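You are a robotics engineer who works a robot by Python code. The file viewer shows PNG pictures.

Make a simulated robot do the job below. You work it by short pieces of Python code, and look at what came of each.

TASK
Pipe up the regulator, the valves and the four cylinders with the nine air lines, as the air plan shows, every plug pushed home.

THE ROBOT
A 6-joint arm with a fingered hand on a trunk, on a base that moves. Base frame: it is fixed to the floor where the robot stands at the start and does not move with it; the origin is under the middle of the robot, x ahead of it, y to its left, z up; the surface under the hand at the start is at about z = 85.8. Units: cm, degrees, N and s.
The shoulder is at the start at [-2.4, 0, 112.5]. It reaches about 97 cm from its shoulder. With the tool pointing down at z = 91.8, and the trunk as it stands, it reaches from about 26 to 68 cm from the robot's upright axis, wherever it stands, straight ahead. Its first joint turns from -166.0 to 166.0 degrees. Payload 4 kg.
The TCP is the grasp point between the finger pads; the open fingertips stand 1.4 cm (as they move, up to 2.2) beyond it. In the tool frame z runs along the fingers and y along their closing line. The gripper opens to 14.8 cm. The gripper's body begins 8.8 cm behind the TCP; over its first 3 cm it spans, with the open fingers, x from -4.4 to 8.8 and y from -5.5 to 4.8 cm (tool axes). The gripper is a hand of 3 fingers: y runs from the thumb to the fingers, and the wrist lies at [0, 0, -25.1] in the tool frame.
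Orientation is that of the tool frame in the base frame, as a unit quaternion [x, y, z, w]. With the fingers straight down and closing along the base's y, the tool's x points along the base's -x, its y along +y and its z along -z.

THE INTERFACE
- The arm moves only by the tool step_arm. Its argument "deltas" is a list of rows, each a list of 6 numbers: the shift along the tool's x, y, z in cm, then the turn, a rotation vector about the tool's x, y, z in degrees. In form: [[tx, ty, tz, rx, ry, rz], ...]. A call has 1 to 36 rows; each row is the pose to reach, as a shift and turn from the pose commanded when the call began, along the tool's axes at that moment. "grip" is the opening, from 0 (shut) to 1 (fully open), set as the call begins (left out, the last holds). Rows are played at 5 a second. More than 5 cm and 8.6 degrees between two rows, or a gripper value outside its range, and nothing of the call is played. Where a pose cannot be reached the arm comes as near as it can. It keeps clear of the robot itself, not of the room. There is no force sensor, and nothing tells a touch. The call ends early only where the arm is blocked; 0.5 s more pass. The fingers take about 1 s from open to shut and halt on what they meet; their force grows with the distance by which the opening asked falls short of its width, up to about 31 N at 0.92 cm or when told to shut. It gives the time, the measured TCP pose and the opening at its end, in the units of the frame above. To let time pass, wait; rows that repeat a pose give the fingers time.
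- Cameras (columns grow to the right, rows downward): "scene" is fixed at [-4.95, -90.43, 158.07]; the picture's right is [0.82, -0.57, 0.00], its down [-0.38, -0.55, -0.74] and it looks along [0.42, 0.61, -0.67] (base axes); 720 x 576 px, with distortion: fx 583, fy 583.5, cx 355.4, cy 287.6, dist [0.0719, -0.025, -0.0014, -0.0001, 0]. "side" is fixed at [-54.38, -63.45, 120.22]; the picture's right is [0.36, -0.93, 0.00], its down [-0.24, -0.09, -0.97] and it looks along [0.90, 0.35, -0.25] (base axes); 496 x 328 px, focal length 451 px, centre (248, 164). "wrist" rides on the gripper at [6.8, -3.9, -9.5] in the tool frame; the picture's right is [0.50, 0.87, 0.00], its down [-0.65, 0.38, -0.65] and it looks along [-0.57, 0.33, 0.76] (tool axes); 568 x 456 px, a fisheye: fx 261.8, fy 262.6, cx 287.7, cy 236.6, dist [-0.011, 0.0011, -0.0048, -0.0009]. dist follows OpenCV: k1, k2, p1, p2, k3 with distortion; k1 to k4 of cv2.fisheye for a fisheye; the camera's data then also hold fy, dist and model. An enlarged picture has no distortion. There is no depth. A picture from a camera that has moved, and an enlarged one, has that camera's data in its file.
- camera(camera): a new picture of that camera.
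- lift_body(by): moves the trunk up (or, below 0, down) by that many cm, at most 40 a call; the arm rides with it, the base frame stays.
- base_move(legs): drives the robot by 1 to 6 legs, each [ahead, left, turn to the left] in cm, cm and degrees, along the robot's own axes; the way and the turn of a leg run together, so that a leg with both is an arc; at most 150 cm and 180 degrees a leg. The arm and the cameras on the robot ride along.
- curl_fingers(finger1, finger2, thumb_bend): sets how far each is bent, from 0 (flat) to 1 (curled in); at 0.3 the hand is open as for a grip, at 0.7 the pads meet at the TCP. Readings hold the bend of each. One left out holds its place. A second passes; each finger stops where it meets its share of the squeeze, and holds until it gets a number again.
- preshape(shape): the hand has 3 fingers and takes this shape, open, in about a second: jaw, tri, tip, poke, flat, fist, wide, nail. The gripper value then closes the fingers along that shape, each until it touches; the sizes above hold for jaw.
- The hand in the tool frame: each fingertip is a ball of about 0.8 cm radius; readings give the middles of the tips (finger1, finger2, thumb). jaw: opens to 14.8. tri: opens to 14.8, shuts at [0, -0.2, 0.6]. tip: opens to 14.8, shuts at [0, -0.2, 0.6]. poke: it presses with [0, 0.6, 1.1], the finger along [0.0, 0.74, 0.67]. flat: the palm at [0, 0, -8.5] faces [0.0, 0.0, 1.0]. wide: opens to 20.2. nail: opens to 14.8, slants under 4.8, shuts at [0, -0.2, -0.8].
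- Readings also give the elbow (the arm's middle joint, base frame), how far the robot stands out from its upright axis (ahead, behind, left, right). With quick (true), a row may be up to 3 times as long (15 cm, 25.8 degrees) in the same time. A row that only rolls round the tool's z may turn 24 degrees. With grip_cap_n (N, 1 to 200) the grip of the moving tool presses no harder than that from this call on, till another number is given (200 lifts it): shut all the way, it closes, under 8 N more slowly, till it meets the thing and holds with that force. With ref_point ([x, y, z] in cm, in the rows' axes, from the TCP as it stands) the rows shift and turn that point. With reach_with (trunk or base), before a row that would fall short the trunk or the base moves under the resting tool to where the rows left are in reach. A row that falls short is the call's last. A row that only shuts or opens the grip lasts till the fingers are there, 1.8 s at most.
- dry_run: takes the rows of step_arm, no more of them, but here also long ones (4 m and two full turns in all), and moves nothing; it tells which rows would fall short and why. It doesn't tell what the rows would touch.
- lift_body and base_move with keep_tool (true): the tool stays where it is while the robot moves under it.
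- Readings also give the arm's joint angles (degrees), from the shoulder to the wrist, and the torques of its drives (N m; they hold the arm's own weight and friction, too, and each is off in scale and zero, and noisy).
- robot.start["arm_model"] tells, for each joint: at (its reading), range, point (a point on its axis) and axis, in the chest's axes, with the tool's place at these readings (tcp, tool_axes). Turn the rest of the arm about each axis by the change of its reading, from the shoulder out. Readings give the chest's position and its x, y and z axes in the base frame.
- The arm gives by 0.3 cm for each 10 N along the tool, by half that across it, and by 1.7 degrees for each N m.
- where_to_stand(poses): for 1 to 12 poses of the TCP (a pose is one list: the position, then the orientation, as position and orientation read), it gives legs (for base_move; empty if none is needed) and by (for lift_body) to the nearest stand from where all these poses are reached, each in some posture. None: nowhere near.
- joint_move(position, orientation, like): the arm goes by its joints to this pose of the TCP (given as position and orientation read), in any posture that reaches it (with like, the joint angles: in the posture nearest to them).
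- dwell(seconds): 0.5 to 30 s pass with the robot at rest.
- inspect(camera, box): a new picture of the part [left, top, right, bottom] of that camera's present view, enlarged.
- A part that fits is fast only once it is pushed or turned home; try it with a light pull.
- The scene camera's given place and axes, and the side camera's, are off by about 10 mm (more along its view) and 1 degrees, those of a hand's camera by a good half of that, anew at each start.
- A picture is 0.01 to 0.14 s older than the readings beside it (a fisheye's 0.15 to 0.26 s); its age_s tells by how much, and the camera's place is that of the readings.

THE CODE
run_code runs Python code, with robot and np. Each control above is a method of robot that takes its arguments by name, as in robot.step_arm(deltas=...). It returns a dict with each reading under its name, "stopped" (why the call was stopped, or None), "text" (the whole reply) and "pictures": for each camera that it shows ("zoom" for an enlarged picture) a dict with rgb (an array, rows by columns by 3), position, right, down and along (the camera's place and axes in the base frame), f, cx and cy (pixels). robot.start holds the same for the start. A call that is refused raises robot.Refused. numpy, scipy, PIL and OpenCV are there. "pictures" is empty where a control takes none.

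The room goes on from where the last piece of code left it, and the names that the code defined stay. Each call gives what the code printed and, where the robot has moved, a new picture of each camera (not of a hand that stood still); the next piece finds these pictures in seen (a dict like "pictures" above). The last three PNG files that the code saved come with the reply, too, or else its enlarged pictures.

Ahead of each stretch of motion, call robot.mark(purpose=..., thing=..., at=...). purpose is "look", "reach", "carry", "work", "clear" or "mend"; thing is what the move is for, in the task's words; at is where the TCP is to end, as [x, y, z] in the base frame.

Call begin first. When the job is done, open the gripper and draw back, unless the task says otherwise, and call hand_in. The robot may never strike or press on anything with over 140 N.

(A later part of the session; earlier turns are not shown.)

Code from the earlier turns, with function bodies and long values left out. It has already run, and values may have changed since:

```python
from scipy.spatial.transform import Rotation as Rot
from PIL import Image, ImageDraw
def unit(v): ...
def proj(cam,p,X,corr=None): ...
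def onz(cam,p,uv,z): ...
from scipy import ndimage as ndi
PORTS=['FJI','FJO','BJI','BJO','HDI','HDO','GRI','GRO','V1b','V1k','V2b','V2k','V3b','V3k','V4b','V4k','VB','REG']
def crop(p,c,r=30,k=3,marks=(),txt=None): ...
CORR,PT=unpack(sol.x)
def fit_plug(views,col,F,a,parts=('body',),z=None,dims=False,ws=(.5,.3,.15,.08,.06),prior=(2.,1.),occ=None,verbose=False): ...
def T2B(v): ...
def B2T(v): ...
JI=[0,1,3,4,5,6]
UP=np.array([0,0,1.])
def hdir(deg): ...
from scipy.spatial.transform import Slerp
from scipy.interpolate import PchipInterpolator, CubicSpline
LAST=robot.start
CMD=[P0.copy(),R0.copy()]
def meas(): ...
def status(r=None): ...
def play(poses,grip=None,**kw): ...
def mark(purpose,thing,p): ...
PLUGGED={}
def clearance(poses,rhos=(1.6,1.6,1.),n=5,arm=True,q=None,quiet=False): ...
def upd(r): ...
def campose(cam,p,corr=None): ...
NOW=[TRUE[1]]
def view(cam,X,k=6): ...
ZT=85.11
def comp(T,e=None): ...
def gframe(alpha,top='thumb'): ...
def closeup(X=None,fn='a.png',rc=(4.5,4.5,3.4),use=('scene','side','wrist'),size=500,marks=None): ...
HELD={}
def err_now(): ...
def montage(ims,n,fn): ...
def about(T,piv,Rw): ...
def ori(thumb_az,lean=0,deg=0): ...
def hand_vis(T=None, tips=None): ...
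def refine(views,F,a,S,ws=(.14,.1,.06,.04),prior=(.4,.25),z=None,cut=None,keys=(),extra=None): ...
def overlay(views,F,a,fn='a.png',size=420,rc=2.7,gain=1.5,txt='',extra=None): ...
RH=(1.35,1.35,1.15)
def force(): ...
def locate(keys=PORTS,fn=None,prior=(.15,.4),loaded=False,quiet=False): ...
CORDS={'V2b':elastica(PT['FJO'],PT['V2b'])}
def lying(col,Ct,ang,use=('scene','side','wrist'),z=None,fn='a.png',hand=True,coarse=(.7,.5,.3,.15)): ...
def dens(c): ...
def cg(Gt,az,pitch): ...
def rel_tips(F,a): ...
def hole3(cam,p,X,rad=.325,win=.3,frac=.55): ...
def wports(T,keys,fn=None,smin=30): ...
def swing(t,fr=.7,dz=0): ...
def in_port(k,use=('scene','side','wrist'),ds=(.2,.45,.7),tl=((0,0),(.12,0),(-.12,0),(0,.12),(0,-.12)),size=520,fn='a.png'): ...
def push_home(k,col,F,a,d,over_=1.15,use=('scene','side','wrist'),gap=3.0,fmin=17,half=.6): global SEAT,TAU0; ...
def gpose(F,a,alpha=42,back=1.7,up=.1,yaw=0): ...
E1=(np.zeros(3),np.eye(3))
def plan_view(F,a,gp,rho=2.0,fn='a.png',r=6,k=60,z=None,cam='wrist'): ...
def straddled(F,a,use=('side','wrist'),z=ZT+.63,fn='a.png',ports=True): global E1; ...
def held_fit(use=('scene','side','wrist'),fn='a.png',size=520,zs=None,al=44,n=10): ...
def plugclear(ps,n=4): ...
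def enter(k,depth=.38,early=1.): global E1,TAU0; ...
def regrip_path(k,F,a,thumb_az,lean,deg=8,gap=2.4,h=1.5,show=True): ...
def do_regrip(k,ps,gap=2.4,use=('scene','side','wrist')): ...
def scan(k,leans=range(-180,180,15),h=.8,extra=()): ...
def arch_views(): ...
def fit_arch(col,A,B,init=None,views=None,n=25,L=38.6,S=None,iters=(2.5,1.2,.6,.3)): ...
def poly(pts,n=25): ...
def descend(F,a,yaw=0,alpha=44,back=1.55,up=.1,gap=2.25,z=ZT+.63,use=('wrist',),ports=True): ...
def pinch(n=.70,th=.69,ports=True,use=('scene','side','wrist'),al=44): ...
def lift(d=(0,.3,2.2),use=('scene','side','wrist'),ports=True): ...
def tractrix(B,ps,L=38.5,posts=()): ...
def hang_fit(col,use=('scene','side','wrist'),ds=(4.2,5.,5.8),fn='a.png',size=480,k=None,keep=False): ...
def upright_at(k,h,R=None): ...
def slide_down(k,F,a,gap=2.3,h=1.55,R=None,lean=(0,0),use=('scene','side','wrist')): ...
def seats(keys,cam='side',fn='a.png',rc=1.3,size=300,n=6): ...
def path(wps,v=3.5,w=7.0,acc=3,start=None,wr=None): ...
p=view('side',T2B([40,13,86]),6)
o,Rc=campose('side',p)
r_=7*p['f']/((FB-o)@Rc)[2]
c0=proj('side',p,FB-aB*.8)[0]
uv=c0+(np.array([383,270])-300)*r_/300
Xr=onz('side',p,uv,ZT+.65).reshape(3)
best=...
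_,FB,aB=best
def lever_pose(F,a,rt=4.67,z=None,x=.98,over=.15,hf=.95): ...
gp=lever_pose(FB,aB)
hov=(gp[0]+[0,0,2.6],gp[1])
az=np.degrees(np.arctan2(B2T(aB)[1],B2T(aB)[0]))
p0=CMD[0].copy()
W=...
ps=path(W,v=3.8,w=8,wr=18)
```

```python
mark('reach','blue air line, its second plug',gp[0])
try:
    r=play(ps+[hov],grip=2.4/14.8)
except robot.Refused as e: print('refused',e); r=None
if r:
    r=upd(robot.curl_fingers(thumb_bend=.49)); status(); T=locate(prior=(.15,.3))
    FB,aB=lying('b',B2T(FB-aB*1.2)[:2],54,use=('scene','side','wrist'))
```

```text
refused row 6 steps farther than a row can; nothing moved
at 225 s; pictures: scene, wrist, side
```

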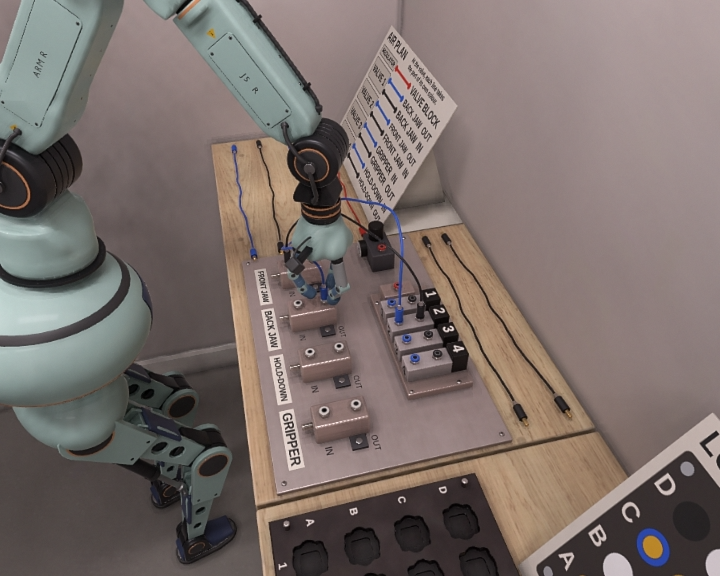

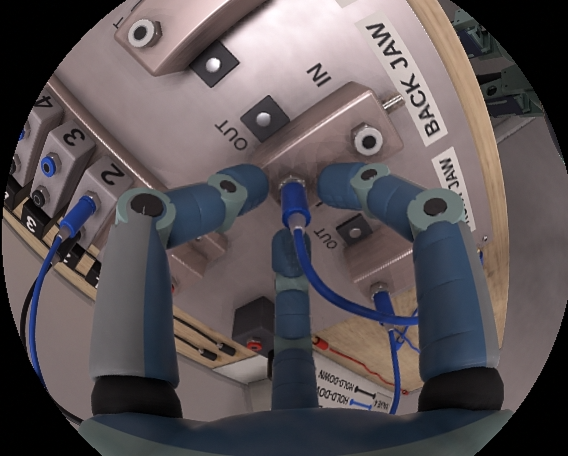

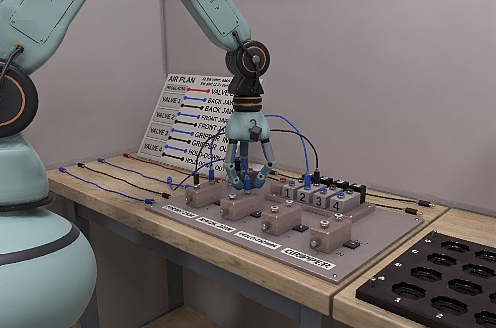

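```python
print([np.degrees(Rot.from_matrix(a_[1].T@b_[1]).as_rotvec()).round(2).tolist() for a_,b_ in zip(ps[3:6],ps[4:7])])
W=[(p0+T2B([0,-.2,3.3]),ori(-72)),(p0+T2B([-1.5,-.3,8]),ori(-95)),(T2B([30.5,-12,103.5]),ori(-150)),(T2B([28.5,-3,103.5]),ori(-200)),(T2B([33.5,6,99]),ori(-255)),(hov[0]+T2B([-1.2,-1.2,3]),ori(az+10)),hov]
ps=path(W,v=3.8,w=8.4); clearance(ps,(2.1,)*3,n=5)
r=play(ps+[hov],grip=2.4/14.8)
r=upd(robot.curl_fingers(thumb_bend=.49)); status(); T=locate(prior=(.15,.3))
FB,aB=lying('b',B2T(FB-aB*1.2)[:2],54,use=('scene','side','wrist'))
```

```text
[[0.0, 0.0, 7.93], [0.0, 0.0, 17.5], [0.0, 0.0, 17.5]]
32 rows; clear: [(0.64, 'plugBJO', 'f1_0', 0), (1.57, 'portBJO', 'f1_0', 0), (1.65, 'cordV2k', 'f1_8', 2), (1.93, 'portBJI', 'f0_0', 0), (2.04, 'BJ', 'f1_0', 0)]
   ik err 0.00 qmin [   5.   -7.    0.  114.    1.   28. -139.] qmax [ 47.  25.   0. 135.   8.  48. 136.] max step 12.0 end [  5.  25.   0. 116.   7.  28. 136.]
t 232.4 stopped None TCP(table) [41.76 12.73 89.42] err [ 0.16 -0.03  0.13] [ 0.04 -0.22 -0.05] gap 4.39 bend [0.64, 0.64, 0.49]
   tips [[1.71, 0.96, 0.56], [-1.75, 1.08, 0.59], [0.05, -4.62, 0.59]] q [5.4, 25.2, 0.0, 116.1, 6.8, 28.0, 136.0] tau [-0.47, -17.49, -0.09, -3.31, 0.09, -0.18, -0.03]
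located by 0 ports: true-cmd [0.08 0.05 0.07] [0.01 0.17 0.15] res None
front [43.71 15.67 85.76] dir 52.8 [14, 0, 5, 65, 0, 0, 64, 36, 14] score 136
at 232 s; pictures: scene, wrist, side, a.png
```

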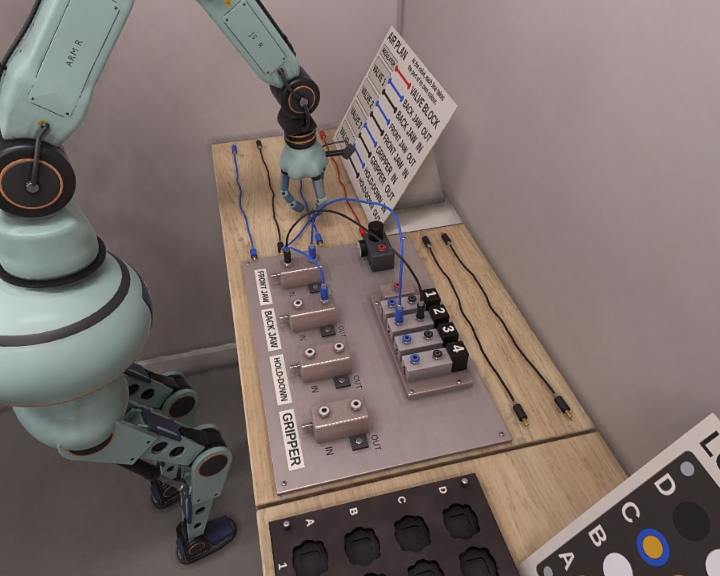

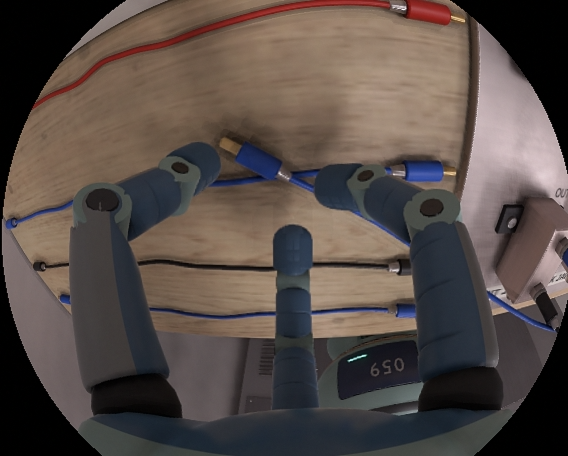

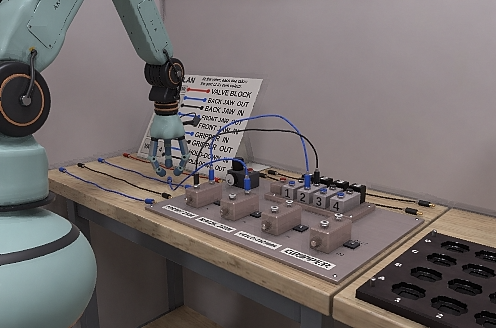

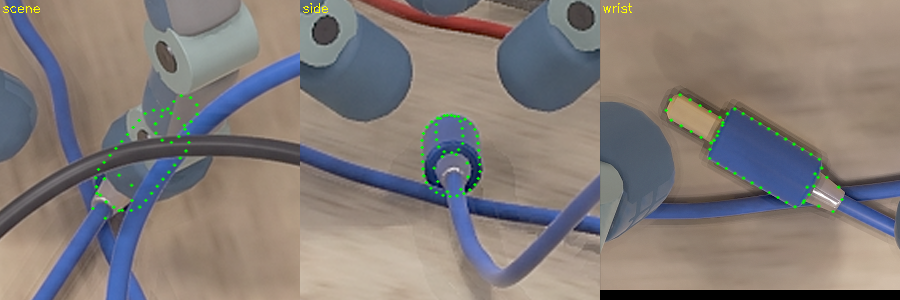

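```python
gp=lever_pose(FB,aB,rt=4.62,hf=1.12,over=.12); e=err_now(); g=comp(gp,(e[0],np.eye(3)))
ps=path([(g[0]+[0,0,.7]-aB*.12,g[1]),g],v=1.1,w=6); TAU0=np.array(LAST['joint torques'])[JI]
r=play(ps+[g,g]); status(); print(force()); T=locate(prior=(.15,.3),quiet=True)
def tipped(F,a,use=('side','wrist'),fn='a.png'):
    views=[(cam,view(cam,F-a*1.8,6 if cam!='wrist' else 3.6)) for cam in use]; S=hand_vis(); rs=[]; ah=unit(a*[1,1,0])
    for pit in(0,8,15):
        for s in(0,-.3):
            ai=ah*np.cos(np.radians(pit))-UP*np.sin(np.radians(pit)); F1,a1,inf=refine(views,F+ah*(s+.01*pit),ai,S,ws=(.25,.15,.08,.05)); rs.append((inf['score'],F1,a1,inf['n']))
    rs.sort(key=lambda t:-t[0]); sc,F1,a1,n=rs[0]; print('  %.0f'%sc,n,B2T(F1).round(2),'pitch %.1f'%np.degrees(np.arcsin(-a1[2]))); rel_tips(F1,a1); overlay(views,F1,a1,fn,600,rc=4.6); return F1,a1
F,a=tipped(FB,aB)
```

```text
t 234.5 stopped None TCP(table) [41.45 12.75 86.95] err [0.03 0.05 0.17] [ 0.12 -0.26 -0.03] gap 4.45 bend [0.63, 0.64, 0.49]
   tips [[1.71, 0.96, 0.56], [-1.75, 1.08, 0.59], [-0.03, -4.63, 0.68]] q [4.7, 28.5, 0.0, 115.8, 4.8, 25.8, 139.4] tau [-1.22, -16.65, -0.26, -1.85, 0.1, -0.05, 0.0]
[ 0.7 -0.2  2.6]
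  128 [76, 0, 0, 64, 6, 15] [43.79 15.68 85.73] pitch 8.0
tips along [-4.68 -4.81  0.83] side [ 1.59 -1.87 -0.18] up [-0.11 -0.16  0.78] z [86.27 86.24 86.4 ]
at 235 s; pictures: scene, wrist, side, a.png
```

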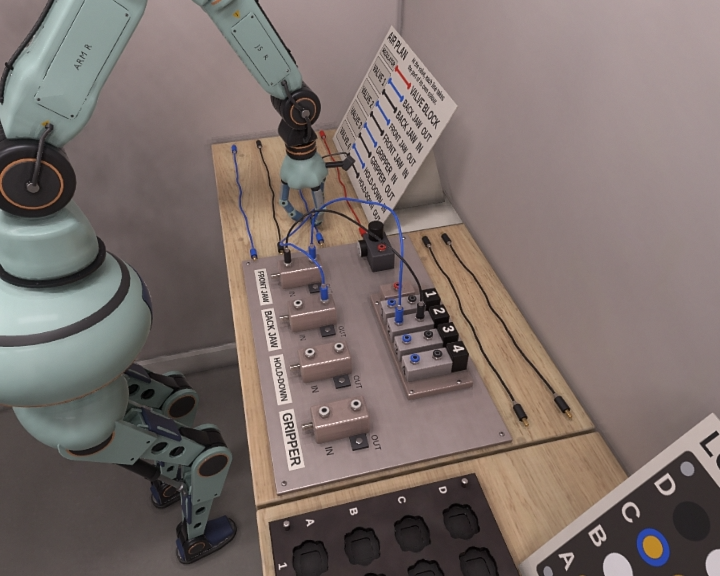

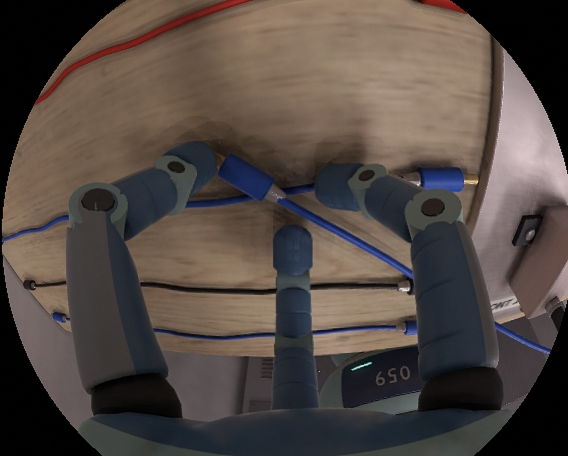

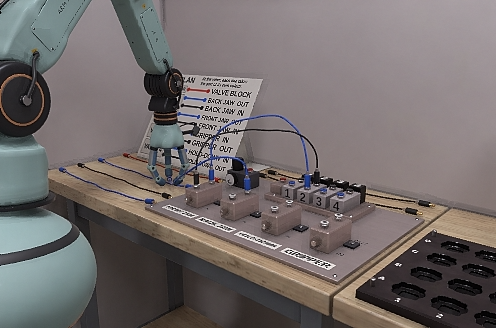

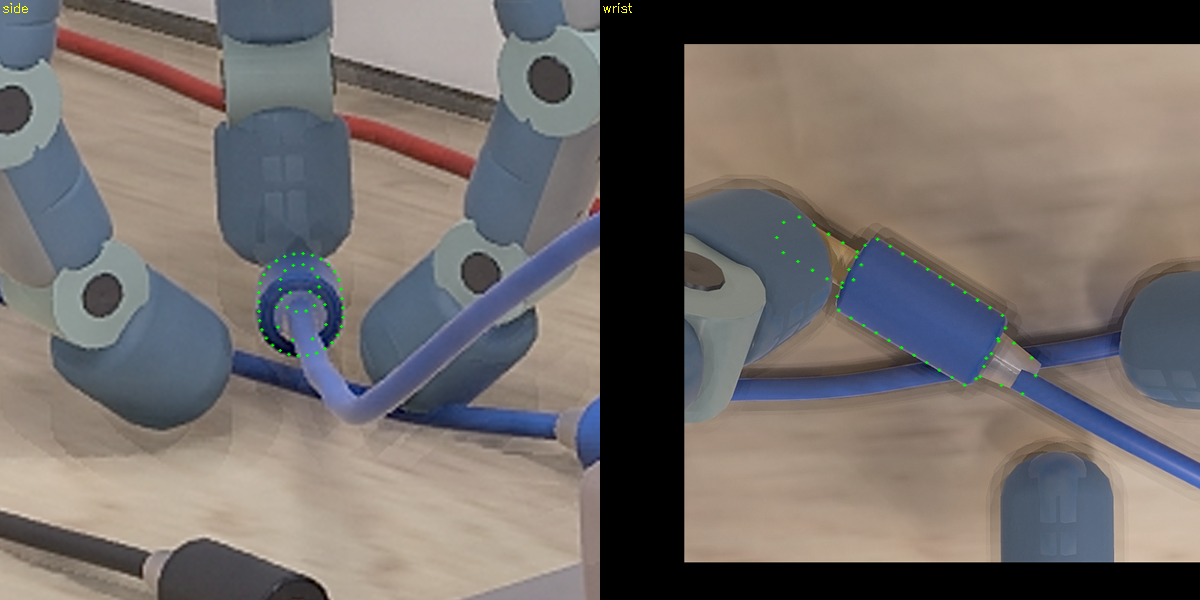

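```python
piv=CMD[0]+CMD[1]@np.array([0,1.,.6]); ax=unit(np.cross(UP,aB)); g=about((CMD[0],CMD[1]),piv,Rot.from_rotvec(ax*np.radians(2.6)).as_matrix()); g=(g[0]-[0,0,.06]+aB*.08,g[1])
r=play([g,g,g]); status(); print(force()); T=locate(prior=(.15,.3),quiet=True); F,a=tipped(FB,aB)
```

```text
t 235.8 stopped None TCP(table) [41.5  12.83 86.83] err [0.02 0.05 0.16] [-0.14 -0.34 -0.13] gap 4.51 bend [0.63, 0.64, 0.49]
   tips [[1.71, 0.96, 0.56], [-1.75, 1.08, 0.59], [-0.03, -4.63, 0.68]] q [3.7, 29.4, 0.0, 113.7, 0.6, 29.0, 144.2] tau [-0.72, -16.3, -0.54, -1.45, 0.16, -0.08, -0.07]
[ 0.8 -0.3  3.7]
  129 [80, 0, 0, 62, 5, 15] [43.78 15.68 85.69] pitch 17.6
tips along [-4.48 -4.66  0.85] side [ 1.67 -1.79 -0.19] up [-0.89 -0.97  0.67] z [86.2  86.18 86.07]
at 236 s; pictures: scene, wrist, side, a.png
```

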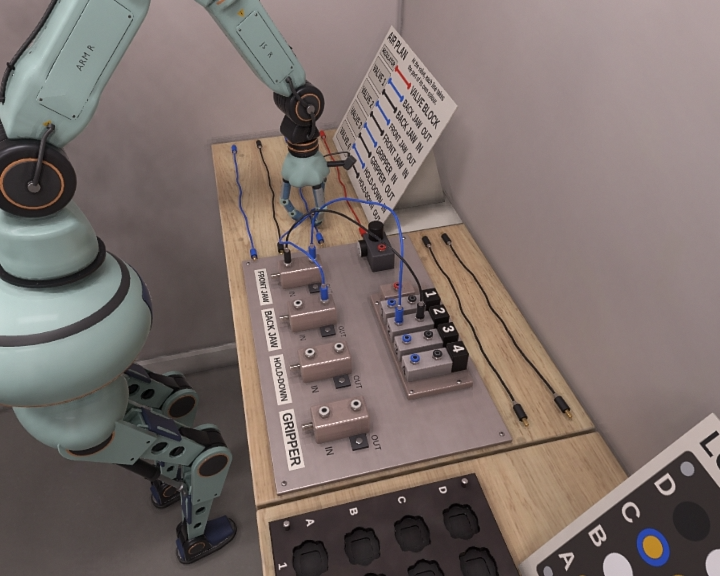

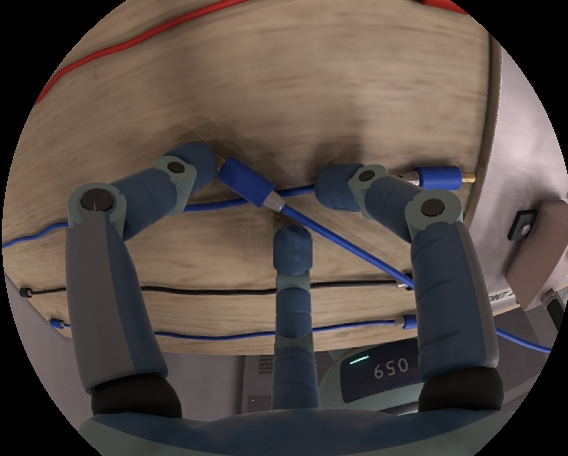

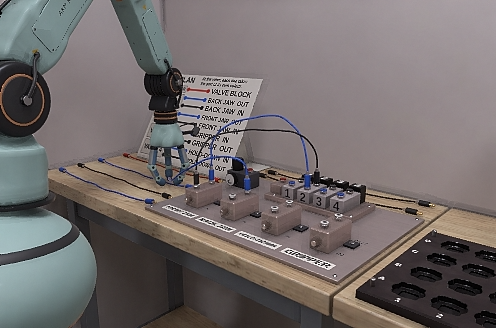

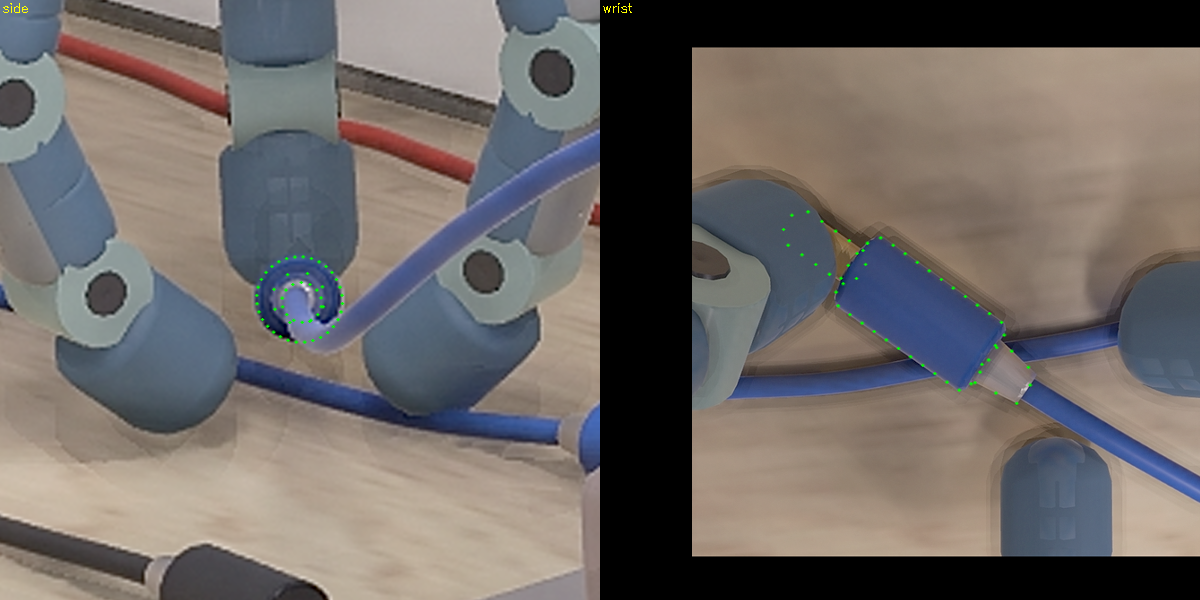

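```python
status(); print(HELD, PLUGGED, list(CORDS), RH, E1)
closeup()
```

```text
t 235.8 stopped None TCP(table) [41.5  12.83 86.83] err [0.02 0.05 0.16] [-0.14 -0.34 -0.13] gap 4.51 bend [0.63, 0.64, 0.49]
   tips [[1.71, 0.96, 0.56], [-1.75, 1.08, 0.59], [-0.03, -4.63, 0.68]] q [3.7, 29.4, 0.0, 113.7, 0.6, 29.0, 144.2] tau [-0.72, -16.3, -0.54, -1.45, 0.16, -0.08, -0.07]
{'F': array([-0.411, -0.501,  5.697]), 'a': array([-0.034,  0.008,  0.999]), 'col': 'k', 'Fw': array([ 29.796, -30.429,  92.835]), 'aw': array([-0.012, -0.012, -1.   ]), 'views': [('wrist', {'position': array([44.99, 10.94, 96.22]), 'right': array([ 0.611, -0.496, -0.617]), 'down': array([-0.5  , -0.846,  0.184]), 'along': array([-0.614,  0.196, -0.765]), 'f': 1238.1, 'cx': 284.8, 'cy': 459.5, 'age_s': 0.196, 'rgb': array([[[132, 108,  89],
        [132, 108,  90],
        [132, 108,  89],
        ...,
        [107,  84,  67],
        [106,  84,  67],
        [107,  83,  66]],

       [[132, 108,  89],
        [132, 108,  89],
        [134, 109,  90],
        ...,
        [106,  83,  65],
        [105,  83,  65],
        [105,  83,  66]],

       [[134, 110,  90],
        [134, 111,  90],
        [134, 110,  90],
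        ...,
        [107,  84,  66],
        [105,  83,  65],
        [107,  85,  68]],

       ...,

       [[ 65,  58,  60],
        [ 64,  58,  59],
        [ 63,  57,  58],
        ...,
        [ 65,  53,  42],
        [ 94,  81,  67],
        [106,  91,  76]],

       [[ 64,  57,  59],
        [ 65,  58,  60],
        [ 66,  59,  60],
        ...,
        [ 47,  37,  27],
        [ 68,  56,  44],
        [104,  89,  76]],

       [[ 67,  59,  61],
        [ 64,  58,  60],
        [ 65,  58,  60],
        ...,
        [ 39,  30,  21],
        [ 47,  37,  26],
        [ 73,  60,  48]]], shape=(568, 568, 3), dtype=uint8), 'T': (array([44.28 , 10.589, 96.073]), array([[ 0.606, -0.506, -0.615],
       [-0.5  , -0.842,  0.2  ],
       [-0.619,  0.187, -0.763]]))})], 'top': 'thumb', 'score': 191.9969429282258} {'FJO': 'b', 'V2b': 'b', 'FJI': 'k', 'V2k': 'k', 'BJO': 'b'} ['V2b', 'V2k'] (1.35, 1.35, 1.15) (array([0.046, 0.125, 0.019]), array([[ 1.   , -0.003,  0.003],
       [ 0.003,  1.   , -0.001],
       [-0.003,  0.001,  1.   ]]))
at 236 s; pictures: a.png
```

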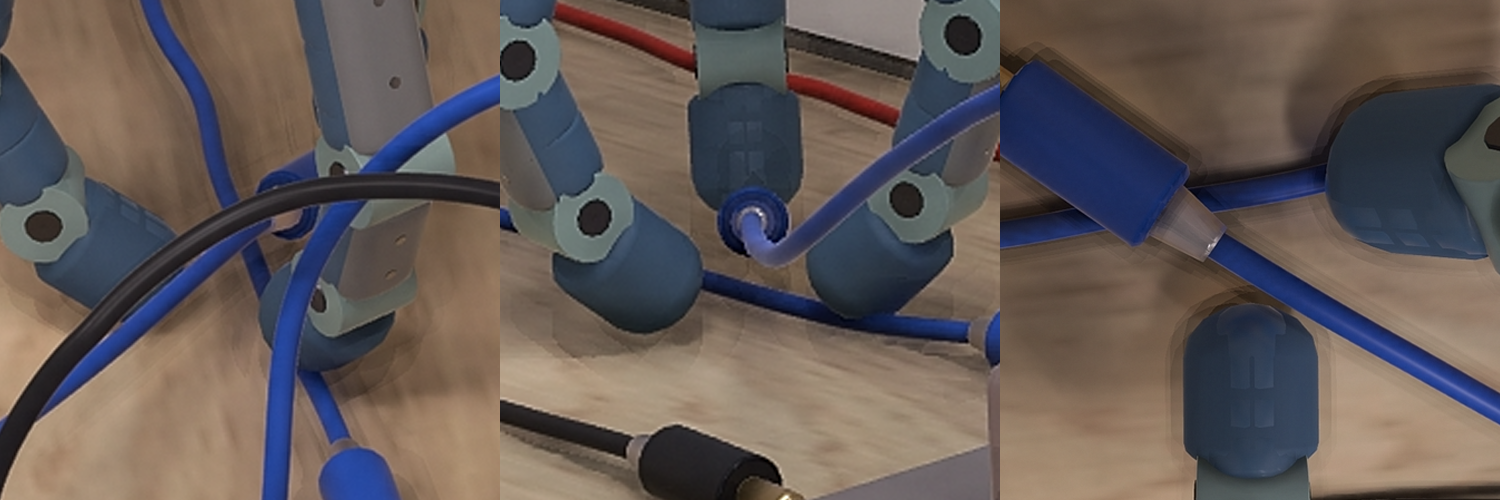

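```python
Image.fromarray(robot.camera(camera='scene')['pictures']['scene']['rgb']).resize((1440,1152),Image.LANCZOS).save('b.png')
Image.fromarray(robot.camera(camera='side')['pictures']['side']['rgb']).resize((1488,984),Image.LANCZOS).save('c.png')
```

```text
at 236 s; pictures: b.png, c.png
```

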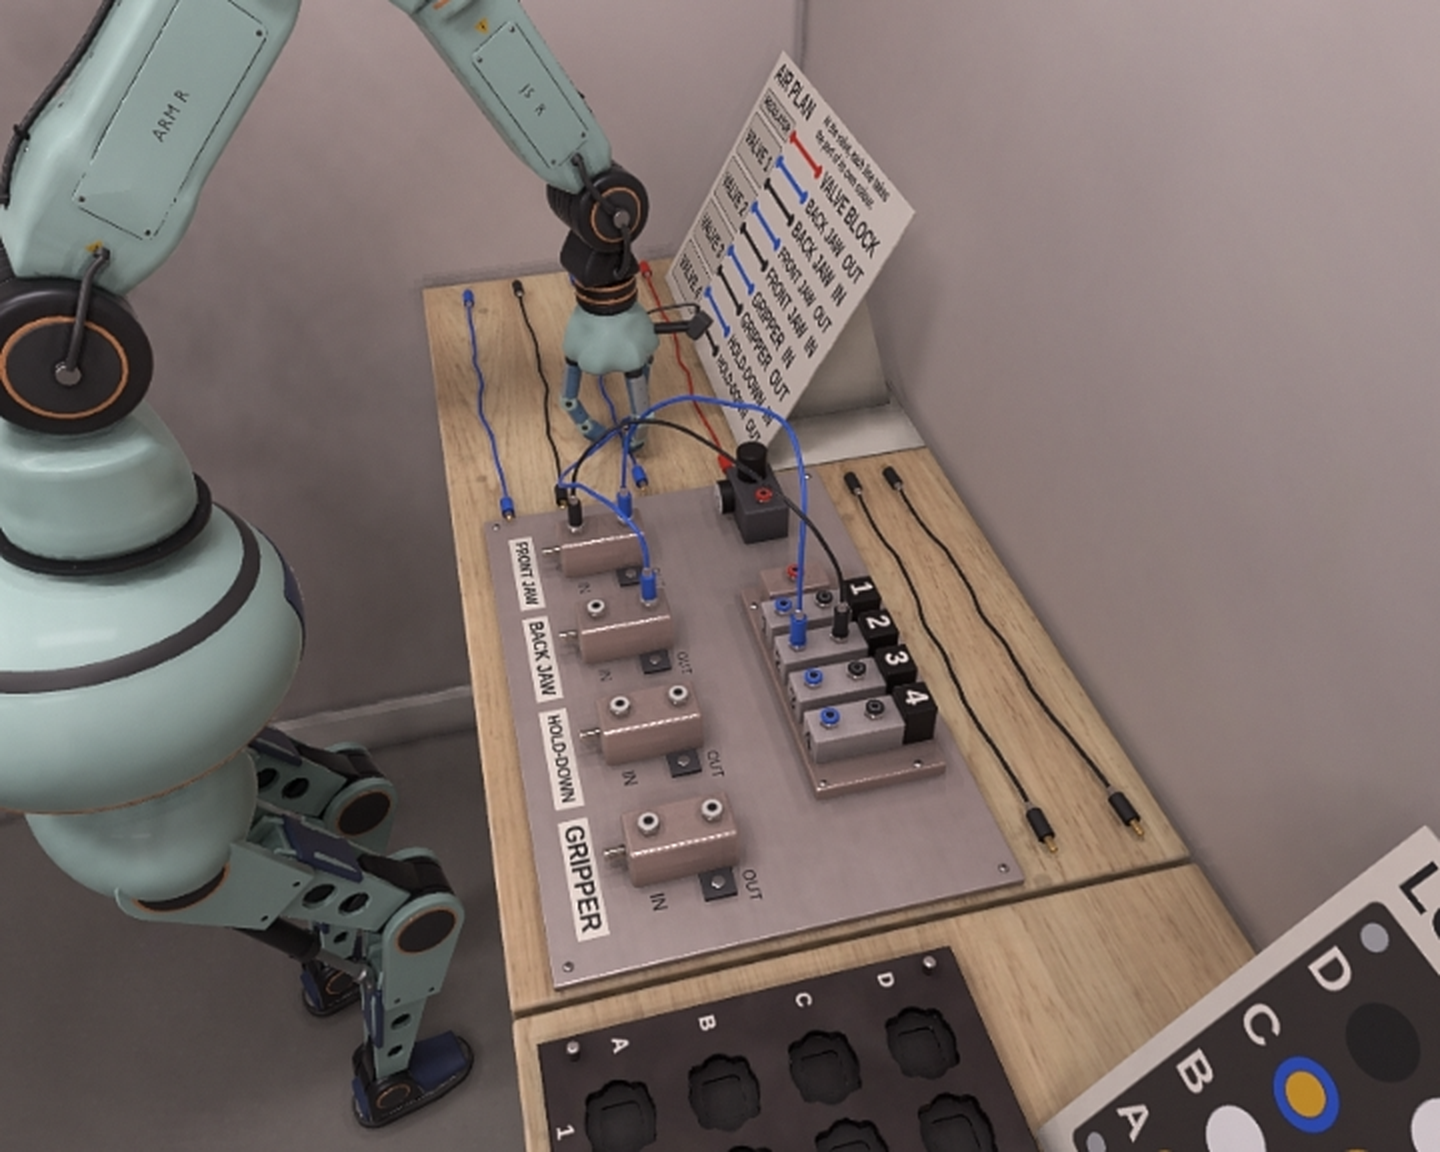

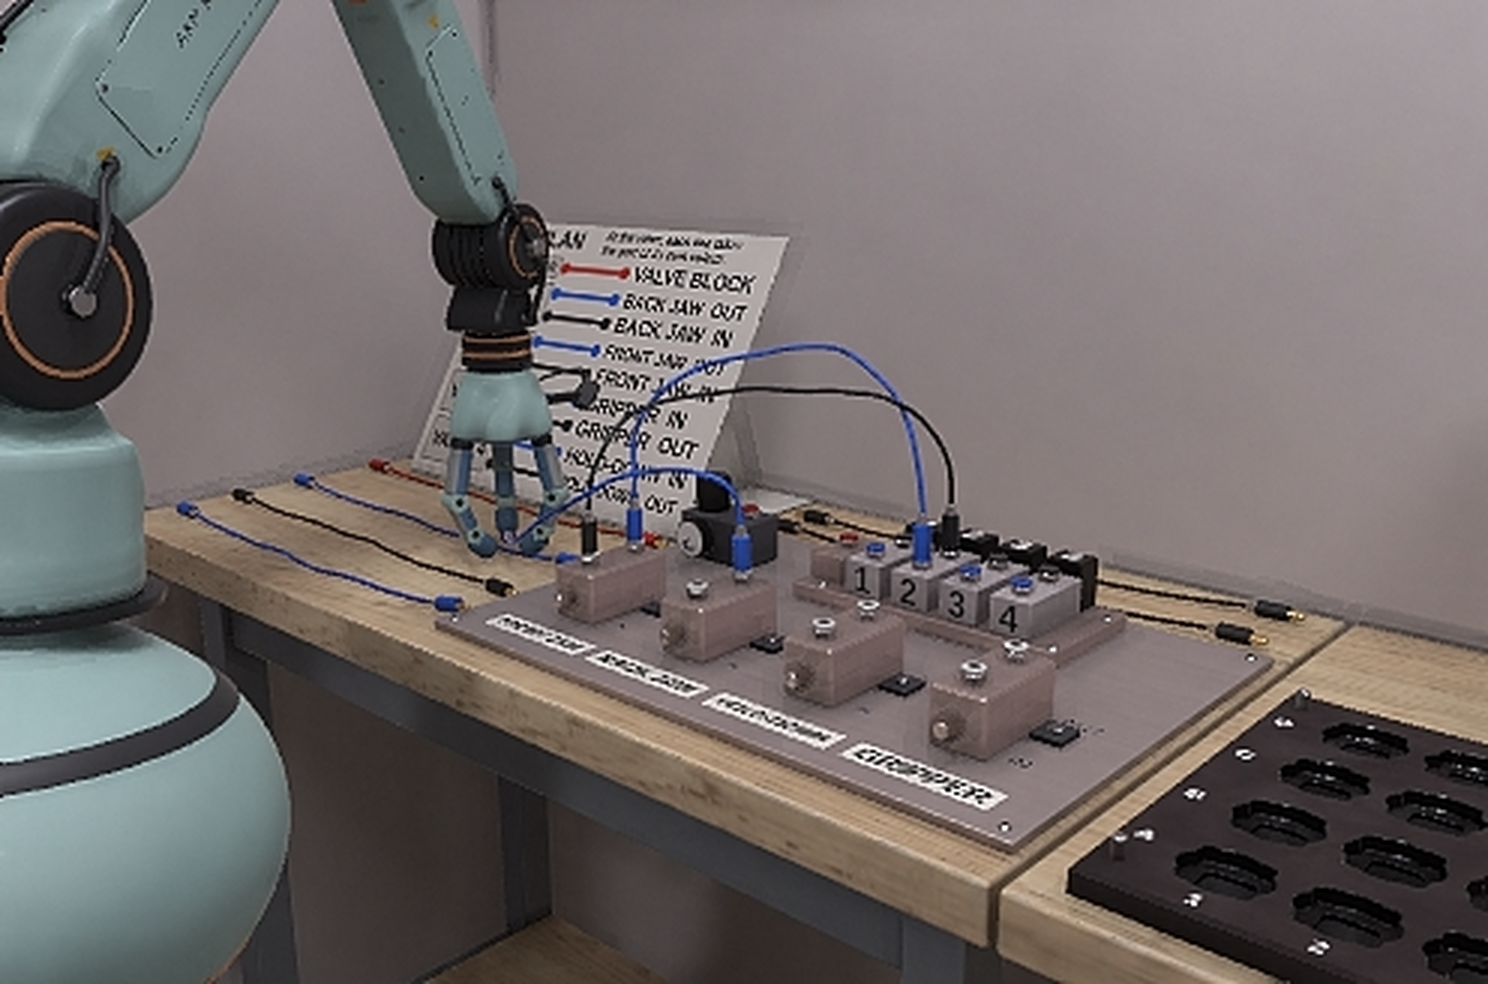

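```python
mark('reach','second plug of the blue line from BACK JAW OUT',CMD[0])
r=upd(robot.curl_fingers(finger1=.69,finger2=.69)); status(); closeup()
```

```text
t 237.1 stopped None TCP(table) [41.56 12.72 86.81] err [ 0.07 -0.06  0.14] [-0.25 -0.32 -0.02] gap 3.9 bend [0.67, 0.69, 0.5]
   tips [[1.03, 0.62, 0.66], [-0.85, 0.47, 0.66], [0.02, -4.72, 0.71]] q [3.7, 29.4, 0.0, 113.6, 0.4, 29.2, 144.4] tau [-1.34, -15.23, -0.42, -1.31, 0.27, 0.04, -0.07]
at 237 s; pictures: scene, wrist, side, a.png
```

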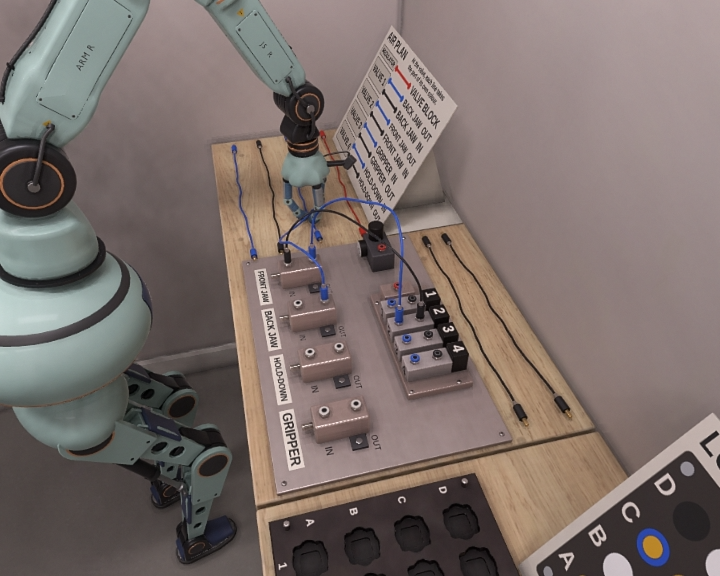

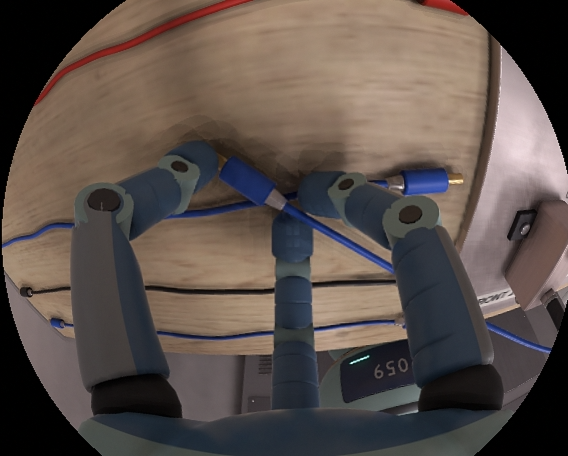

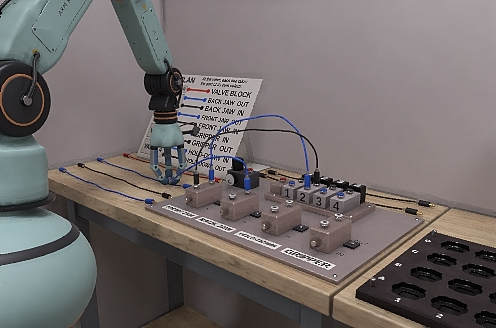

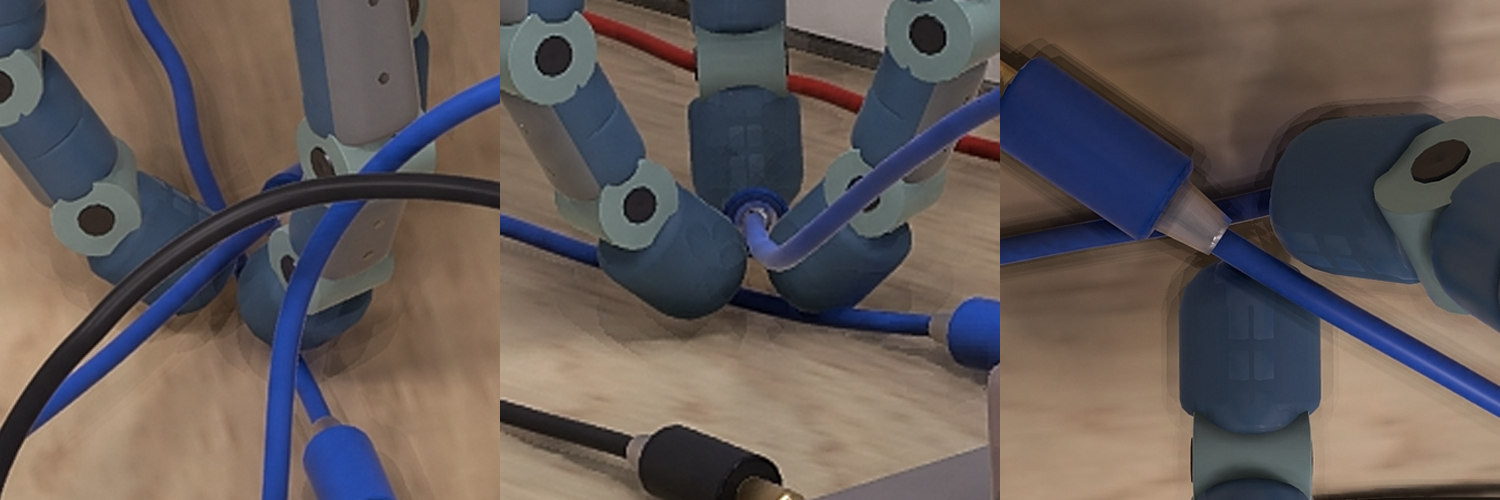

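```python
def lean_lift(az,dz=2.6,deg=25,back=0.,n=6,fwd=0.):
    piv=CMD[0]+CMD[1]@np.array([0,.4,0.]); out=[]
    for t in np.linspace(0,1,n+1)[1:]:
        s=t*t*(3-2*t); s2=np.clip((t-.12)/.88,0,1); s2=s2*s2*(3-2*s2)
        p,R=about((CMD[0],CMD[1]),piv,Rot.from_rotvec(np.cross(UP,hdir(az+180))*np.radians(deg*s2)).as_matrix())
        out.append((p+UP*dz*(.35*t+.65*s)+hdir(az)*(fwd-back)*s,R))
    return out
ps=lean_lift(53); b,q=clearance(ps,(.9,.9,4.6))
print([np.degrees(Rot.from_matrix(a[1].T@b_[1]).magnitude()).round(1) for a,b_ in zip([tuple(CMD)]+ps,ps)])
mark('carry','second plug of the blue line from BACK JAW OUT',ps[-1][0])
r=play(ps+ps[-1:]); status(); locate(keys=[],quiet=True) if False else None
NOW[0]=meas(); closeup(NOW[0][0]+NOW[0][1][:,2]*1.5,rc=(5,5,4.5))
```

```text
6 rows; clear: [(0.44, 'table', 'f0_0', 0), (5.77, 'plan', 'cam', 0), (7.52, 'board', 'f0_5', 0), (9.76, 'reg', 'f0_8', 5), (9.82, 'cordV2k', 'forearm', 5)]
   ik err 0.00 qmin [  4.  22.   0. 114.   1.  17.  56.] qmax [ 13.  29.   0. 130.  83.  29. 143.] max step 29.0 end [ 13.  22.   0. 130.  83.  19.  56.]
[np.float64(0.2), np.float64(3.5), np.float64(6.3), np.float64(7.0), np.float64(5.7), np.float64(2.4)]
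t 239.3 stopped None TCP(table) [41.47 12.7  89.55] err [ 0.01 -0.05  0.11] [ 0.29 -0.21  0.16] gap 3.79 bend [0.69, 0.69, 0.49]
   tips [[0.89, 0.48, 0.69], [-0.85, 0.47, 0.66], [-0.01, -4.73, 0.63]] q [13.5, 22.4, 0.0, 129.5, 84.0, 19.4, 54.7] tau [0.16, -15.52, -0.21, -2.28, 0.2, 0.3, -0.04]
at 239 s; pictures: scene, wrist, side, a.png
```

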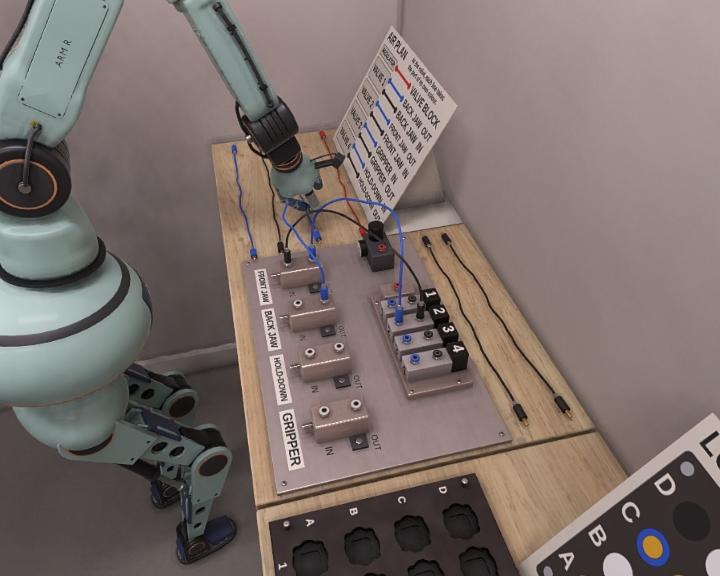

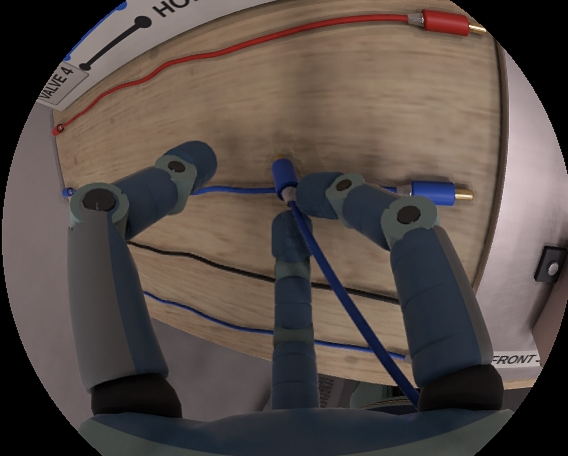

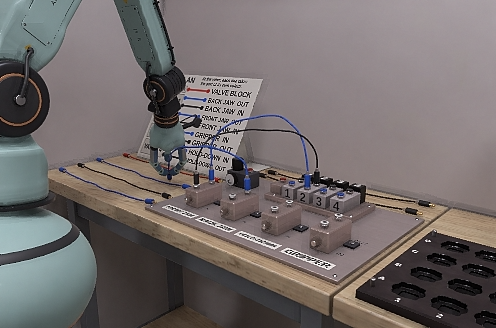

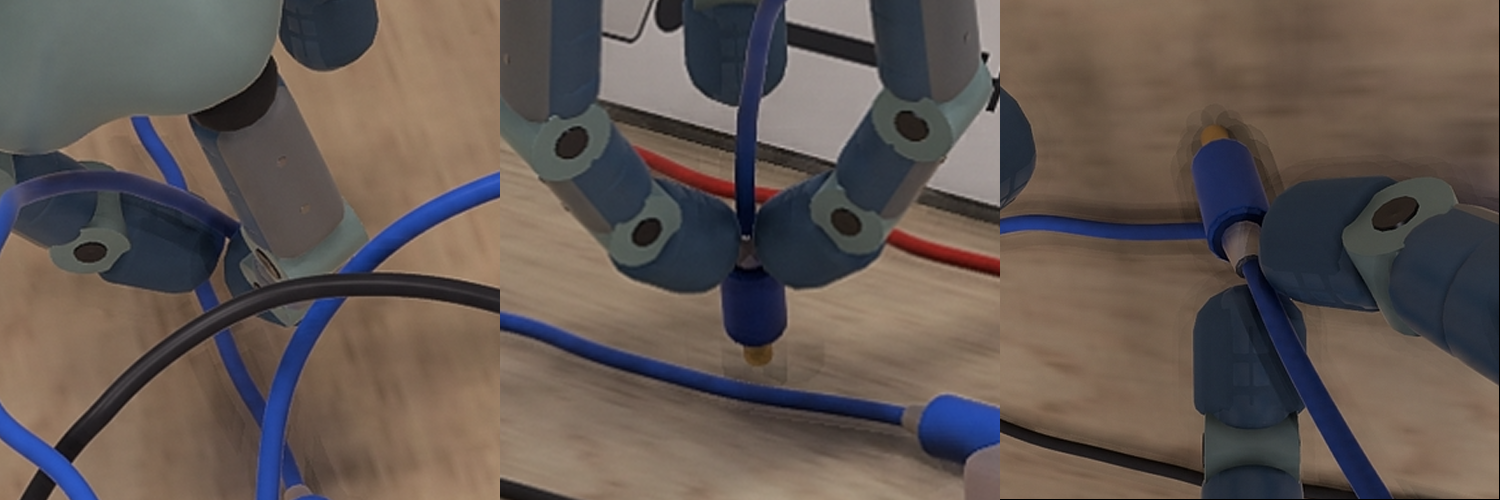

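```python
T=NOW[0]; HELD.update(F=np.array([0,-2.0,4.0]),a=unit(np.array([0,-.5,.86])),col='b')
F,a=hang_fit('b',use=('side','wrist'),keep=True,size=600)
print('boot end (tool)',(HELD['F']-HELD['a']*3.18).round(2), 'pin tip z',(F+a*1.19)[2])
```

```text
27 [23, 14, 0, 8, 0, 3] tip [44.12 16.13 85.27] axis [ 0.418  0.535 -0.735] F [ 0.04 -1.73  4.58] [ 0.01 -0.3   0.95]
  12 [17, 0, 0, 10, 0, 5] tip [44.42 16.41 85.91] axis [ 0.602  0.632 -0.487] F [ 0.01 -2.04  4.35] [ 0.1  -0.58  0.81]
boot end (tool) [-0.   -0.78  1.55] pin tip z 85.27294077683271
at 239 s; pictures: a.png
```

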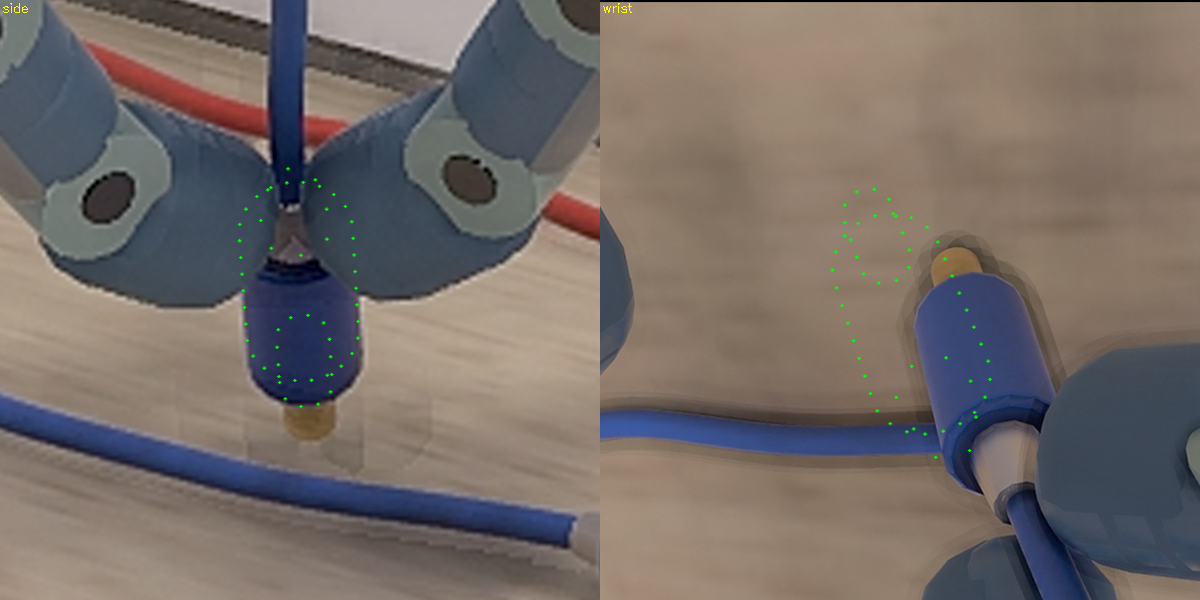

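```python
r=upd(robot.curl_fingers(thumb_bend=.705)); status(); NOW[0]=meas()
HELD.update(F=np.array([0,-.4,4.5]),a=unit(np.array([0,-.1,1.])),col='b')
F,a=hang_fit('b',use=('side','wrist'),keep=True,size=600)
```

```text
t 240.6 stopped None TCP(table) [41.46 12.71 89.55] err [-0.01 -0.05  0.11] [ 0.29 -0.21  0.16] gap 0.18 bend [0.69, 0.69, 0.7]
   tips [[0.89, 0.48, 0.69], [-0.85, 0.47, 0.66], [0.04, -0.92, 0.63]] q [13.5, 22.4, 0.0, 129.5, 83.9, 19.5, 54.8] tau [-0.3, -15.93, -0.32, -2.0, 0.19, 0.21, -0.09]
  35 [30, 16, 0, 26, 8, 0] tip [43.04 14.86 84.87] axis [ 0.178  0.307 -0.935] F [ 0.03 -0.52  4.19] [-0.04  0.08  1.  ]
  35 [30, 16, 0, 27, 7, 0] tip [43.02 14.9  84.88] axis [ 0.157  0.327 -0.932] F [ 0.02 -0.53  4.19] [-0.07  0.08  0.99]
at 241 s; pictures: scene, wrist, side, a.png
```

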